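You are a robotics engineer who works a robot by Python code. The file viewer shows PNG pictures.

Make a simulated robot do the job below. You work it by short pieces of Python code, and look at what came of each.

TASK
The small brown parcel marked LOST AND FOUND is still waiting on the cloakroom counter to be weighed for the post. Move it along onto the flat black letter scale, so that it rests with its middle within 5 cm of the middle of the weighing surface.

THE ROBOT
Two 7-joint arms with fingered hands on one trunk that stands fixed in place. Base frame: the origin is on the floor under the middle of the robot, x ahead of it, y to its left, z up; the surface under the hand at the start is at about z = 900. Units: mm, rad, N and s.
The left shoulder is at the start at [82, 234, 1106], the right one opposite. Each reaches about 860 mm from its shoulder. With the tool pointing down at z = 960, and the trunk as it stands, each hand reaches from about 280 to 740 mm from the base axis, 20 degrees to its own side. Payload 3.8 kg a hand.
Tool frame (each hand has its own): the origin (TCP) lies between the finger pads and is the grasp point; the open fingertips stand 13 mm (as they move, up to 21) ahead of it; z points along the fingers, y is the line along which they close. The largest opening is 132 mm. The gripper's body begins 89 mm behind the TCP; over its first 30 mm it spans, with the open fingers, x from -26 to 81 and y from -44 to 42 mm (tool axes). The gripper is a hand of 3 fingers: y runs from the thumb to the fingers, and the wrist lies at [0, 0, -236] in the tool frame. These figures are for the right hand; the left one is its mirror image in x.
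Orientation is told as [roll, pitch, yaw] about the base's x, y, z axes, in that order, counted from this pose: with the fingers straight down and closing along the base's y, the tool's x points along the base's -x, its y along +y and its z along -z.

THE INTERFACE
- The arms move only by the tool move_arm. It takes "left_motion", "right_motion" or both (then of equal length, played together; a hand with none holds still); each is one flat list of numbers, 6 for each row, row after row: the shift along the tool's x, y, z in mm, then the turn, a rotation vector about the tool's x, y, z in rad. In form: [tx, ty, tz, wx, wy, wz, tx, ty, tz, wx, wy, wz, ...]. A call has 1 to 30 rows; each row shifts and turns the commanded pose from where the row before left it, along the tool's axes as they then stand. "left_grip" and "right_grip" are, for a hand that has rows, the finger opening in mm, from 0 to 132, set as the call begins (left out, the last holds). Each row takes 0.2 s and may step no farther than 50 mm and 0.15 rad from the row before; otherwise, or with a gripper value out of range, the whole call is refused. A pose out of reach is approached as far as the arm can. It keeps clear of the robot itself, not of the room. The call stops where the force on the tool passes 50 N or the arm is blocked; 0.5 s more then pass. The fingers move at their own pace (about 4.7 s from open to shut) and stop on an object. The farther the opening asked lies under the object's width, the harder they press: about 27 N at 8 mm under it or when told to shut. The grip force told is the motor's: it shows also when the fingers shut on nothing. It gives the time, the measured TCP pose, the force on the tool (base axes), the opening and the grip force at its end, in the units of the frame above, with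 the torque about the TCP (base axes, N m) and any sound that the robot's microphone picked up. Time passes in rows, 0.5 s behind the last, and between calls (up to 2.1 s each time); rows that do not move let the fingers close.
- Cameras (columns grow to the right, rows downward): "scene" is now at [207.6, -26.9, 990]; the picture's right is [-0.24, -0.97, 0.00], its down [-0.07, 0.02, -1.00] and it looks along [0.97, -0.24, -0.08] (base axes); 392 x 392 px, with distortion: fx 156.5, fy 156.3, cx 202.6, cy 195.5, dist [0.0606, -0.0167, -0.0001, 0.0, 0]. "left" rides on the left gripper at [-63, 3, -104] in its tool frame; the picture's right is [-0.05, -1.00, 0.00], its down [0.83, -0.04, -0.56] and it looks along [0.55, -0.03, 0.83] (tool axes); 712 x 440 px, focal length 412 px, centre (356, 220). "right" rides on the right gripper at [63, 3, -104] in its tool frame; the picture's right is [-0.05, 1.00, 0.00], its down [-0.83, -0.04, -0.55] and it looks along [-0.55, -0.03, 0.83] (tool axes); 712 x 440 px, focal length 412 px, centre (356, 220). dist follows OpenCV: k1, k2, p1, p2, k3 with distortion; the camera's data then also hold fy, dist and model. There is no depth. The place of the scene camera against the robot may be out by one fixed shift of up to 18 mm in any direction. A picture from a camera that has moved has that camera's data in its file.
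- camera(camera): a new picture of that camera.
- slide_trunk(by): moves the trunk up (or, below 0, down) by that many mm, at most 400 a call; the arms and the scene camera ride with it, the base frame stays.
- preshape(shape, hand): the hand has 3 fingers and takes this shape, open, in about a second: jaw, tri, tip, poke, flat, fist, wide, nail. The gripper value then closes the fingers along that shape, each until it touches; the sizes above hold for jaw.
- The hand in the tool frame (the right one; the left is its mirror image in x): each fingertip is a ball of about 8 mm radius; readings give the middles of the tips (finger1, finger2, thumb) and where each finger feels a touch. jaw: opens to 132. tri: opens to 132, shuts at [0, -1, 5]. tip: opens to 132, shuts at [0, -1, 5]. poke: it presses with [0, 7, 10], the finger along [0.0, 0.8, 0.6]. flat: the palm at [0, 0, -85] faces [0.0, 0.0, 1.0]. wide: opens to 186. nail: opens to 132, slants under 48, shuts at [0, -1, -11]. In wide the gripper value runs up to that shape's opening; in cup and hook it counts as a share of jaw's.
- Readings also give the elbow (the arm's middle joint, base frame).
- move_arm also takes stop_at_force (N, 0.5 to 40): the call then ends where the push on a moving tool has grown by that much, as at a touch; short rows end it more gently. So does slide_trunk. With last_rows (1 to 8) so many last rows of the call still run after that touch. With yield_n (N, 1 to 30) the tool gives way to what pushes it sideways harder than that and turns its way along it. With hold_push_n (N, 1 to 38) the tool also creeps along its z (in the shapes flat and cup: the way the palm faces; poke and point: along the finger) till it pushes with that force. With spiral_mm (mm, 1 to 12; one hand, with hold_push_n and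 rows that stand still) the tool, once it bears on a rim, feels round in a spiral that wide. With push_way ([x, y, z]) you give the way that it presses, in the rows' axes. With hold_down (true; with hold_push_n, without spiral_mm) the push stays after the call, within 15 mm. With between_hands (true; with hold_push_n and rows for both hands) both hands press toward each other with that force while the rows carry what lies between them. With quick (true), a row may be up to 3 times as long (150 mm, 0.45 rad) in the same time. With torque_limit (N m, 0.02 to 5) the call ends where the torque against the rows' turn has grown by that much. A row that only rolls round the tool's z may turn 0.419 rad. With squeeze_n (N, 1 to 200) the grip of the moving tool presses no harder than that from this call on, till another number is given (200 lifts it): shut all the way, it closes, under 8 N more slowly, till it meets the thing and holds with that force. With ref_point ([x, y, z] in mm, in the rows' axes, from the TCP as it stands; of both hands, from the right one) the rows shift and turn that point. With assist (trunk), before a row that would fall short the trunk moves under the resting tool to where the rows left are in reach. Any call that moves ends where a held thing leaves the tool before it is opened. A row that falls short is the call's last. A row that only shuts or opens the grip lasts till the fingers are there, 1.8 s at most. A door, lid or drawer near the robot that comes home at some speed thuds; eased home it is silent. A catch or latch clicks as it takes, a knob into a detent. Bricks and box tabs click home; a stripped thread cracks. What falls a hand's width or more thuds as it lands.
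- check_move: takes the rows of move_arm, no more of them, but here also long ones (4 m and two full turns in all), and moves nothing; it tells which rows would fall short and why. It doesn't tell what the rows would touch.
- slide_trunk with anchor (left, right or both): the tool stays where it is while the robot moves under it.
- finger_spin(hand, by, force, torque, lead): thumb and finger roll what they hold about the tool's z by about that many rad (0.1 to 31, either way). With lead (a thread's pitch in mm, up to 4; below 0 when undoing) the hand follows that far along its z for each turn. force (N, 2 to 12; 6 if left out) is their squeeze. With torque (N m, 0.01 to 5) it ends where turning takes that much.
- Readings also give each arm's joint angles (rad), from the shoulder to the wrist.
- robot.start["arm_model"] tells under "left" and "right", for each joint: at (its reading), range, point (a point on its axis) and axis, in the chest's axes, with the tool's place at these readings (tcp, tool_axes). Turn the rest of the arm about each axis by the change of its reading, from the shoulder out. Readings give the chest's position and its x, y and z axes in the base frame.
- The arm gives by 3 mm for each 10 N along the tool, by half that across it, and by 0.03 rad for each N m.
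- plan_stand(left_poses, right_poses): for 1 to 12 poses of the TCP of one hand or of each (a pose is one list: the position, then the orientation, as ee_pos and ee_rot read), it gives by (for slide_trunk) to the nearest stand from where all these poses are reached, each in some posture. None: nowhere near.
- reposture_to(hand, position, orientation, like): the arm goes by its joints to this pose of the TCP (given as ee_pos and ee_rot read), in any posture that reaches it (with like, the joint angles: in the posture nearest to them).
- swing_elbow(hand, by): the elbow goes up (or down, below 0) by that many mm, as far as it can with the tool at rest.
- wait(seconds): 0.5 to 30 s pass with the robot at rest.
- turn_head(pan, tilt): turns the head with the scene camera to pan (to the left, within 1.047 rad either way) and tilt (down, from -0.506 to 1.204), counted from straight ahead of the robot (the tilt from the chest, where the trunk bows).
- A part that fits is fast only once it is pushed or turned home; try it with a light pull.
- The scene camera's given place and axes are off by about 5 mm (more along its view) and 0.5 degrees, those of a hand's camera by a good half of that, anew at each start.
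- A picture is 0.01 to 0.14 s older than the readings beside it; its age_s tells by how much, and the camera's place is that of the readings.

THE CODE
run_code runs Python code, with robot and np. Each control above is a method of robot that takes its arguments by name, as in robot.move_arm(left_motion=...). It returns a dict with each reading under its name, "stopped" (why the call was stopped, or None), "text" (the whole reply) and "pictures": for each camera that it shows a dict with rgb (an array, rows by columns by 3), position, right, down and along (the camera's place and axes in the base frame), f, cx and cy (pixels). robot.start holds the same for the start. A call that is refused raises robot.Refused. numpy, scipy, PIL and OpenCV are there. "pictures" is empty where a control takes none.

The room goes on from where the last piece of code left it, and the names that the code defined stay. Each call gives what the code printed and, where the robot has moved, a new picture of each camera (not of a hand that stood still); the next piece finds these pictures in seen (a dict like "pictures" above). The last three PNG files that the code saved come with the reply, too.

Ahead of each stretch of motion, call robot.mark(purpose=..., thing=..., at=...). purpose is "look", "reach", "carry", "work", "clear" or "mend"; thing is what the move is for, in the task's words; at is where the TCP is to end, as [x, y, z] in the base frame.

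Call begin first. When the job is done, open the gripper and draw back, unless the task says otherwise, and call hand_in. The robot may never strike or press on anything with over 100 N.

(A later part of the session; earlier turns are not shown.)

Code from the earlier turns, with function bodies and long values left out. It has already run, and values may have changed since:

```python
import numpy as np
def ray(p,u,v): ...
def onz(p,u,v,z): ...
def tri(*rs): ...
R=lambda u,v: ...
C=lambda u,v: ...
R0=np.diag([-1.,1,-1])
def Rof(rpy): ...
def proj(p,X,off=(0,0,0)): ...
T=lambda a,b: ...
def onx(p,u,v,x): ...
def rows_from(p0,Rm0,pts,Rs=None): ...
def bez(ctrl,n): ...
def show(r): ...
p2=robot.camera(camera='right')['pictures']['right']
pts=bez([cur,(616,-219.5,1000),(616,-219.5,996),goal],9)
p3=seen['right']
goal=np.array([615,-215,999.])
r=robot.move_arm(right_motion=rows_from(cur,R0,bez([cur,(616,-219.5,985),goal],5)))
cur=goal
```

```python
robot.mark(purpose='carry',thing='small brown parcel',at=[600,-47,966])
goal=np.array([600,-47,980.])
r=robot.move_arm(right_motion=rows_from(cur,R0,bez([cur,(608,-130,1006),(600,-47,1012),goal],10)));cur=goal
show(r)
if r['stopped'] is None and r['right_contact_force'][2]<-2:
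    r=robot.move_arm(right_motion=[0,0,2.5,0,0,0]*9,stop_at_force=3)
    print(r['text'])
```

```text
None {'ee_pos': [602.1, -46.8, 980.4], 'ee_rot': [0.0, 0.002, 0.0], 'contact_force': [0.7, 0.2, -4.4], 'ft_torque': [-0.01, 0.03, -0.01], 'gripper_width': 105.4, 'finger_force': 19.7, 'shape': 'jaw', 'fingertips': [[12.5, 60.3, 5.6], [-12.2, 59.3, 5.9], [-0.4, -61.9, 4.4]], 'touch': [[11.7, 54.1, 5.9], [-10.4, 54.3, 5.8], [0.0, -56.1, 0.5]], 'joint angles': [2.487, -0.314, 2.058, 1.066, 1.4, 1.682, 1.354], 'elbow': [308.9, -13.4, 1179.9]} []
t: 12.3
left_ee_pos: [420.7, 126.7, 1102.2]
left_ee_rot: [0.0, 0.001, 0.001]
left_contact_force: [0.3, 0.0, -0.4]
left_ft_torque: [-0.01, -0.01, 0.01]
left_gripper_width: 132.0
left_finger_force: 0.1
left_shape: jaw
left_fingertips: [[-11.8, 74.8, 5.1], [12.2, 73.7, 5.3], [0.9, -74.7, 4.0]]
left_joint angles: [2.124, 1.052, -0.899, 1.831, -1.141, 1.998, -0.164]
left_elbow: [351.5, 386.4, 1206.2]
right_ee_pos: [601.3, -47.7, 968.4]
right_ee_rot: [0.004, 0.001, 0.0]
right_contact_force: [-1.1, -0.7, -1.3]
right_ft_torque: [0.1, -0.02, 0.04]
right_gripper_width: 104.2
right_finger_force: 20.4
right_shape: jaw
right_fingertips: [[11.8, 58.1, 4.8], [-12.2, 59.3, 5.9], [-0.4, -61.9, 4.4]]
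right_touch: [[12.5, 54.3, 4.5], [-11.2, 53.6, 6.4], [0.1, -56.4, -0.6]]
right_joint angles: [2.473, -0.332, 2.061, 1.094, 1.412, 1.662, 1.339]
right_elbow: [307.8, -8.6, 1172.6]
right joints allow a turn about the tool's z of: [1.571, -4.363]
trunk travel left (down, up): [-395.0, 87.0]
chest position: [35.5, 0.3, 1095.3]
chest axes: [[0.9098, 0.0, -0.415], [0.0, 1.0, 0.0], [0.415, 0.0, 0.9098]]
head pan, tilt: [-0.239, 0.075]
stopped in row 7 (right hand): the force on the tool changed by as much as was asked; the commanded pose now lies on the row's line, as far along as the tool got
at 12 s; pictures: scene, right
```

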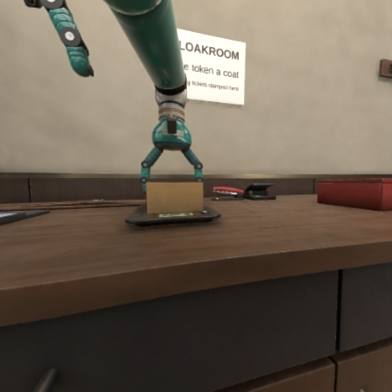

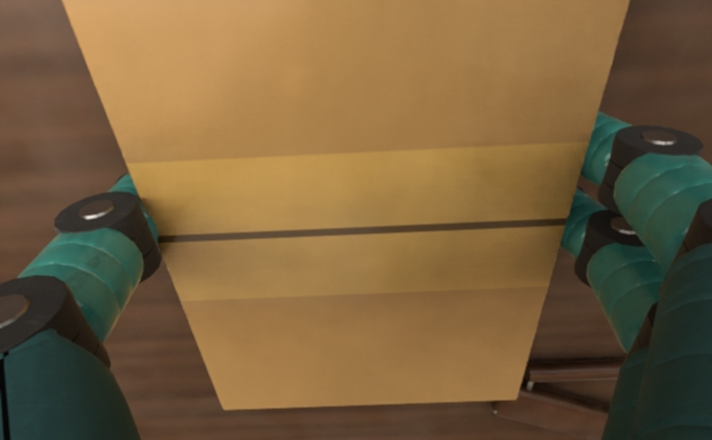

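```python
cur=np.array(r['right_ee_pos']);goal=np.array([500,-150,1140.])
robot.mark(purpose='clear',thing='small brown parcel',at=goal.tolist())
r=robot.move_arm(right_motion=[0.]*6,right_grip=132);show(r)
rows=rows_from(cur,R0,bez([cur,cur+[0,0,70],cur+[0,0,110],goal],11))
c=robot.check_move(right_motion=rows)['text'];print(c)
if r['right_gripper_width']>128 and 'every row is in reach' in c:
    r=robot.move_arm(right_motion=rows);print(r['text'])
```

```text
None {'ee_pos': [601.3, -47.8, 968.4], 'ee_rot': [0.001, -0.001, 0.0], 'contact_force': [-0.1, 0.0, -1.3], 'mean force': [-0.14, 0.01, -0.62], 'ft_torque': [0.02, 0.01, -0.02], 'gripper_width': 132.2, 'finger_force': 0.0, 'shape': 'jaw', 'fingertips': [[11.5, 73.9, 5.9], [-12.3, 73.8, 5.6], [0.2, -74.8, 3.9]], 'joint angles': [2.471, -0.332, 2.059, 1.093, 1.41, 1.662, 1.34], 'elbow': [307.3, -8.2, 1173.5]} []
every row is in reach
right fingertips at the last pose, as now bent (base frame): [[487.0, -76.0, 1134.0], [511.0, -76.0, 1134.0], [499.0, -225.0, 1135.0]]
t: 16.1
left_ee_pos: [420.7, 126.6, 1102.4]
left_ee_rot: [0.0, 0.001, 0.001]
left_contact_force: [-0.4, -0.1, -0.2]
left_ft_torque: [0.01, -0.01, 0.01]
left_gripper_width: 132.0
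left_finger_force: 0.1
left_shape: jaw
left_fingertips: [[-11.8, 74.8, 5.1], [12.2, 73.7, 5.3], [0.9, -74.7, 4.0]]
left_joint angles: [2.122, 1.052, -0.899, 1.833, -1.141, 1.997, -0.166]
left_elbow: [352.6, 387.0, 1206.1]
right_ee_pos: [499.6, -150.6, 1140.6]
right_ee_rot: [0.003, -0.001, 0.0]
right_contact_force: [-0.1, 0.2, 0.2]
right_ft_torque: [0.01, 0.0, -0.02]
right_gripper_width: 132.2
right_finger_force: 0.1
right_shape: jaw
right_fingertips: [[11.9, 74.3, 5.7], [-11.7, 74.1, 5.8], [0.6, -76.2, 4.0]]
right_joint angles: [2.777, -0.276, 1.923, 1.457, 1.162, 1.934, 0.932]
right_elbow: [261.8, -7.6, 1258.7]
right joints allow a turn about the tool's z of: [2.094, -4.014]
trunk travel left (down, up): [-395.0, 87.0]
chest position: [35.4, 0.2, 1095.8]
chest axes: [[0.9102, 0.0, -0.4141], [0.0, 1.0, 0.0], [0.4141, 0.0, 0.9102]]
head pan, tilt: [-0.239, 0.075]
at 16 s; pictures: scene, right
```

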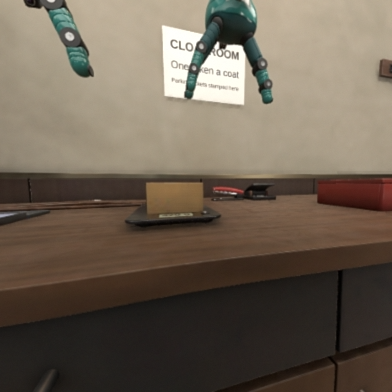

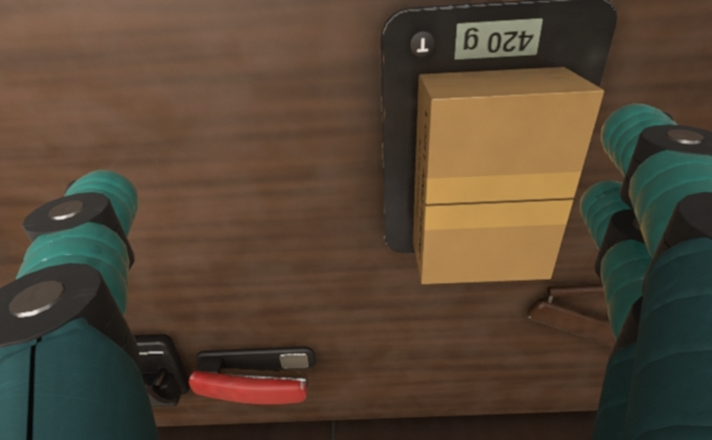

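```python
p=seen['right']
b=np.array([onz(p,*a,982) for a in [(431,98),(604,90),(552,278),(421,284)]]);print(b,b.mean(0))
e=[onz(p,*a,920) for a in [(500,3),(400,252),(382,100),(609,55)]];print(e)
sc=np.array([(e[0][0]+e[1][0])/2,(e[2][1]+e[3][1])/2]);print(sc,np.linalg.norm(b.mean(0)[:2]-sc))
```

```text
[[ 519.6 -102.9  982. ]
 [ 520.3    6.2  982. ]
 [ 678.4    6.8  982. ]
 [ 679.4 -103.6  982. ]] [599.4 -48.3 982. ]
[array([474.9, -47.5, 920. ]), array([ 692.8, -115.8,  920. ]), array([ 539. , -131.2,  920. ]), array([514. ,  38.8, 920. ])]
[583.9 -46.2] 15.71741850453511
at 16 s; pictures: none, as the robot has not moved
```

Request:
hand_in()

```text
Handed in.
```

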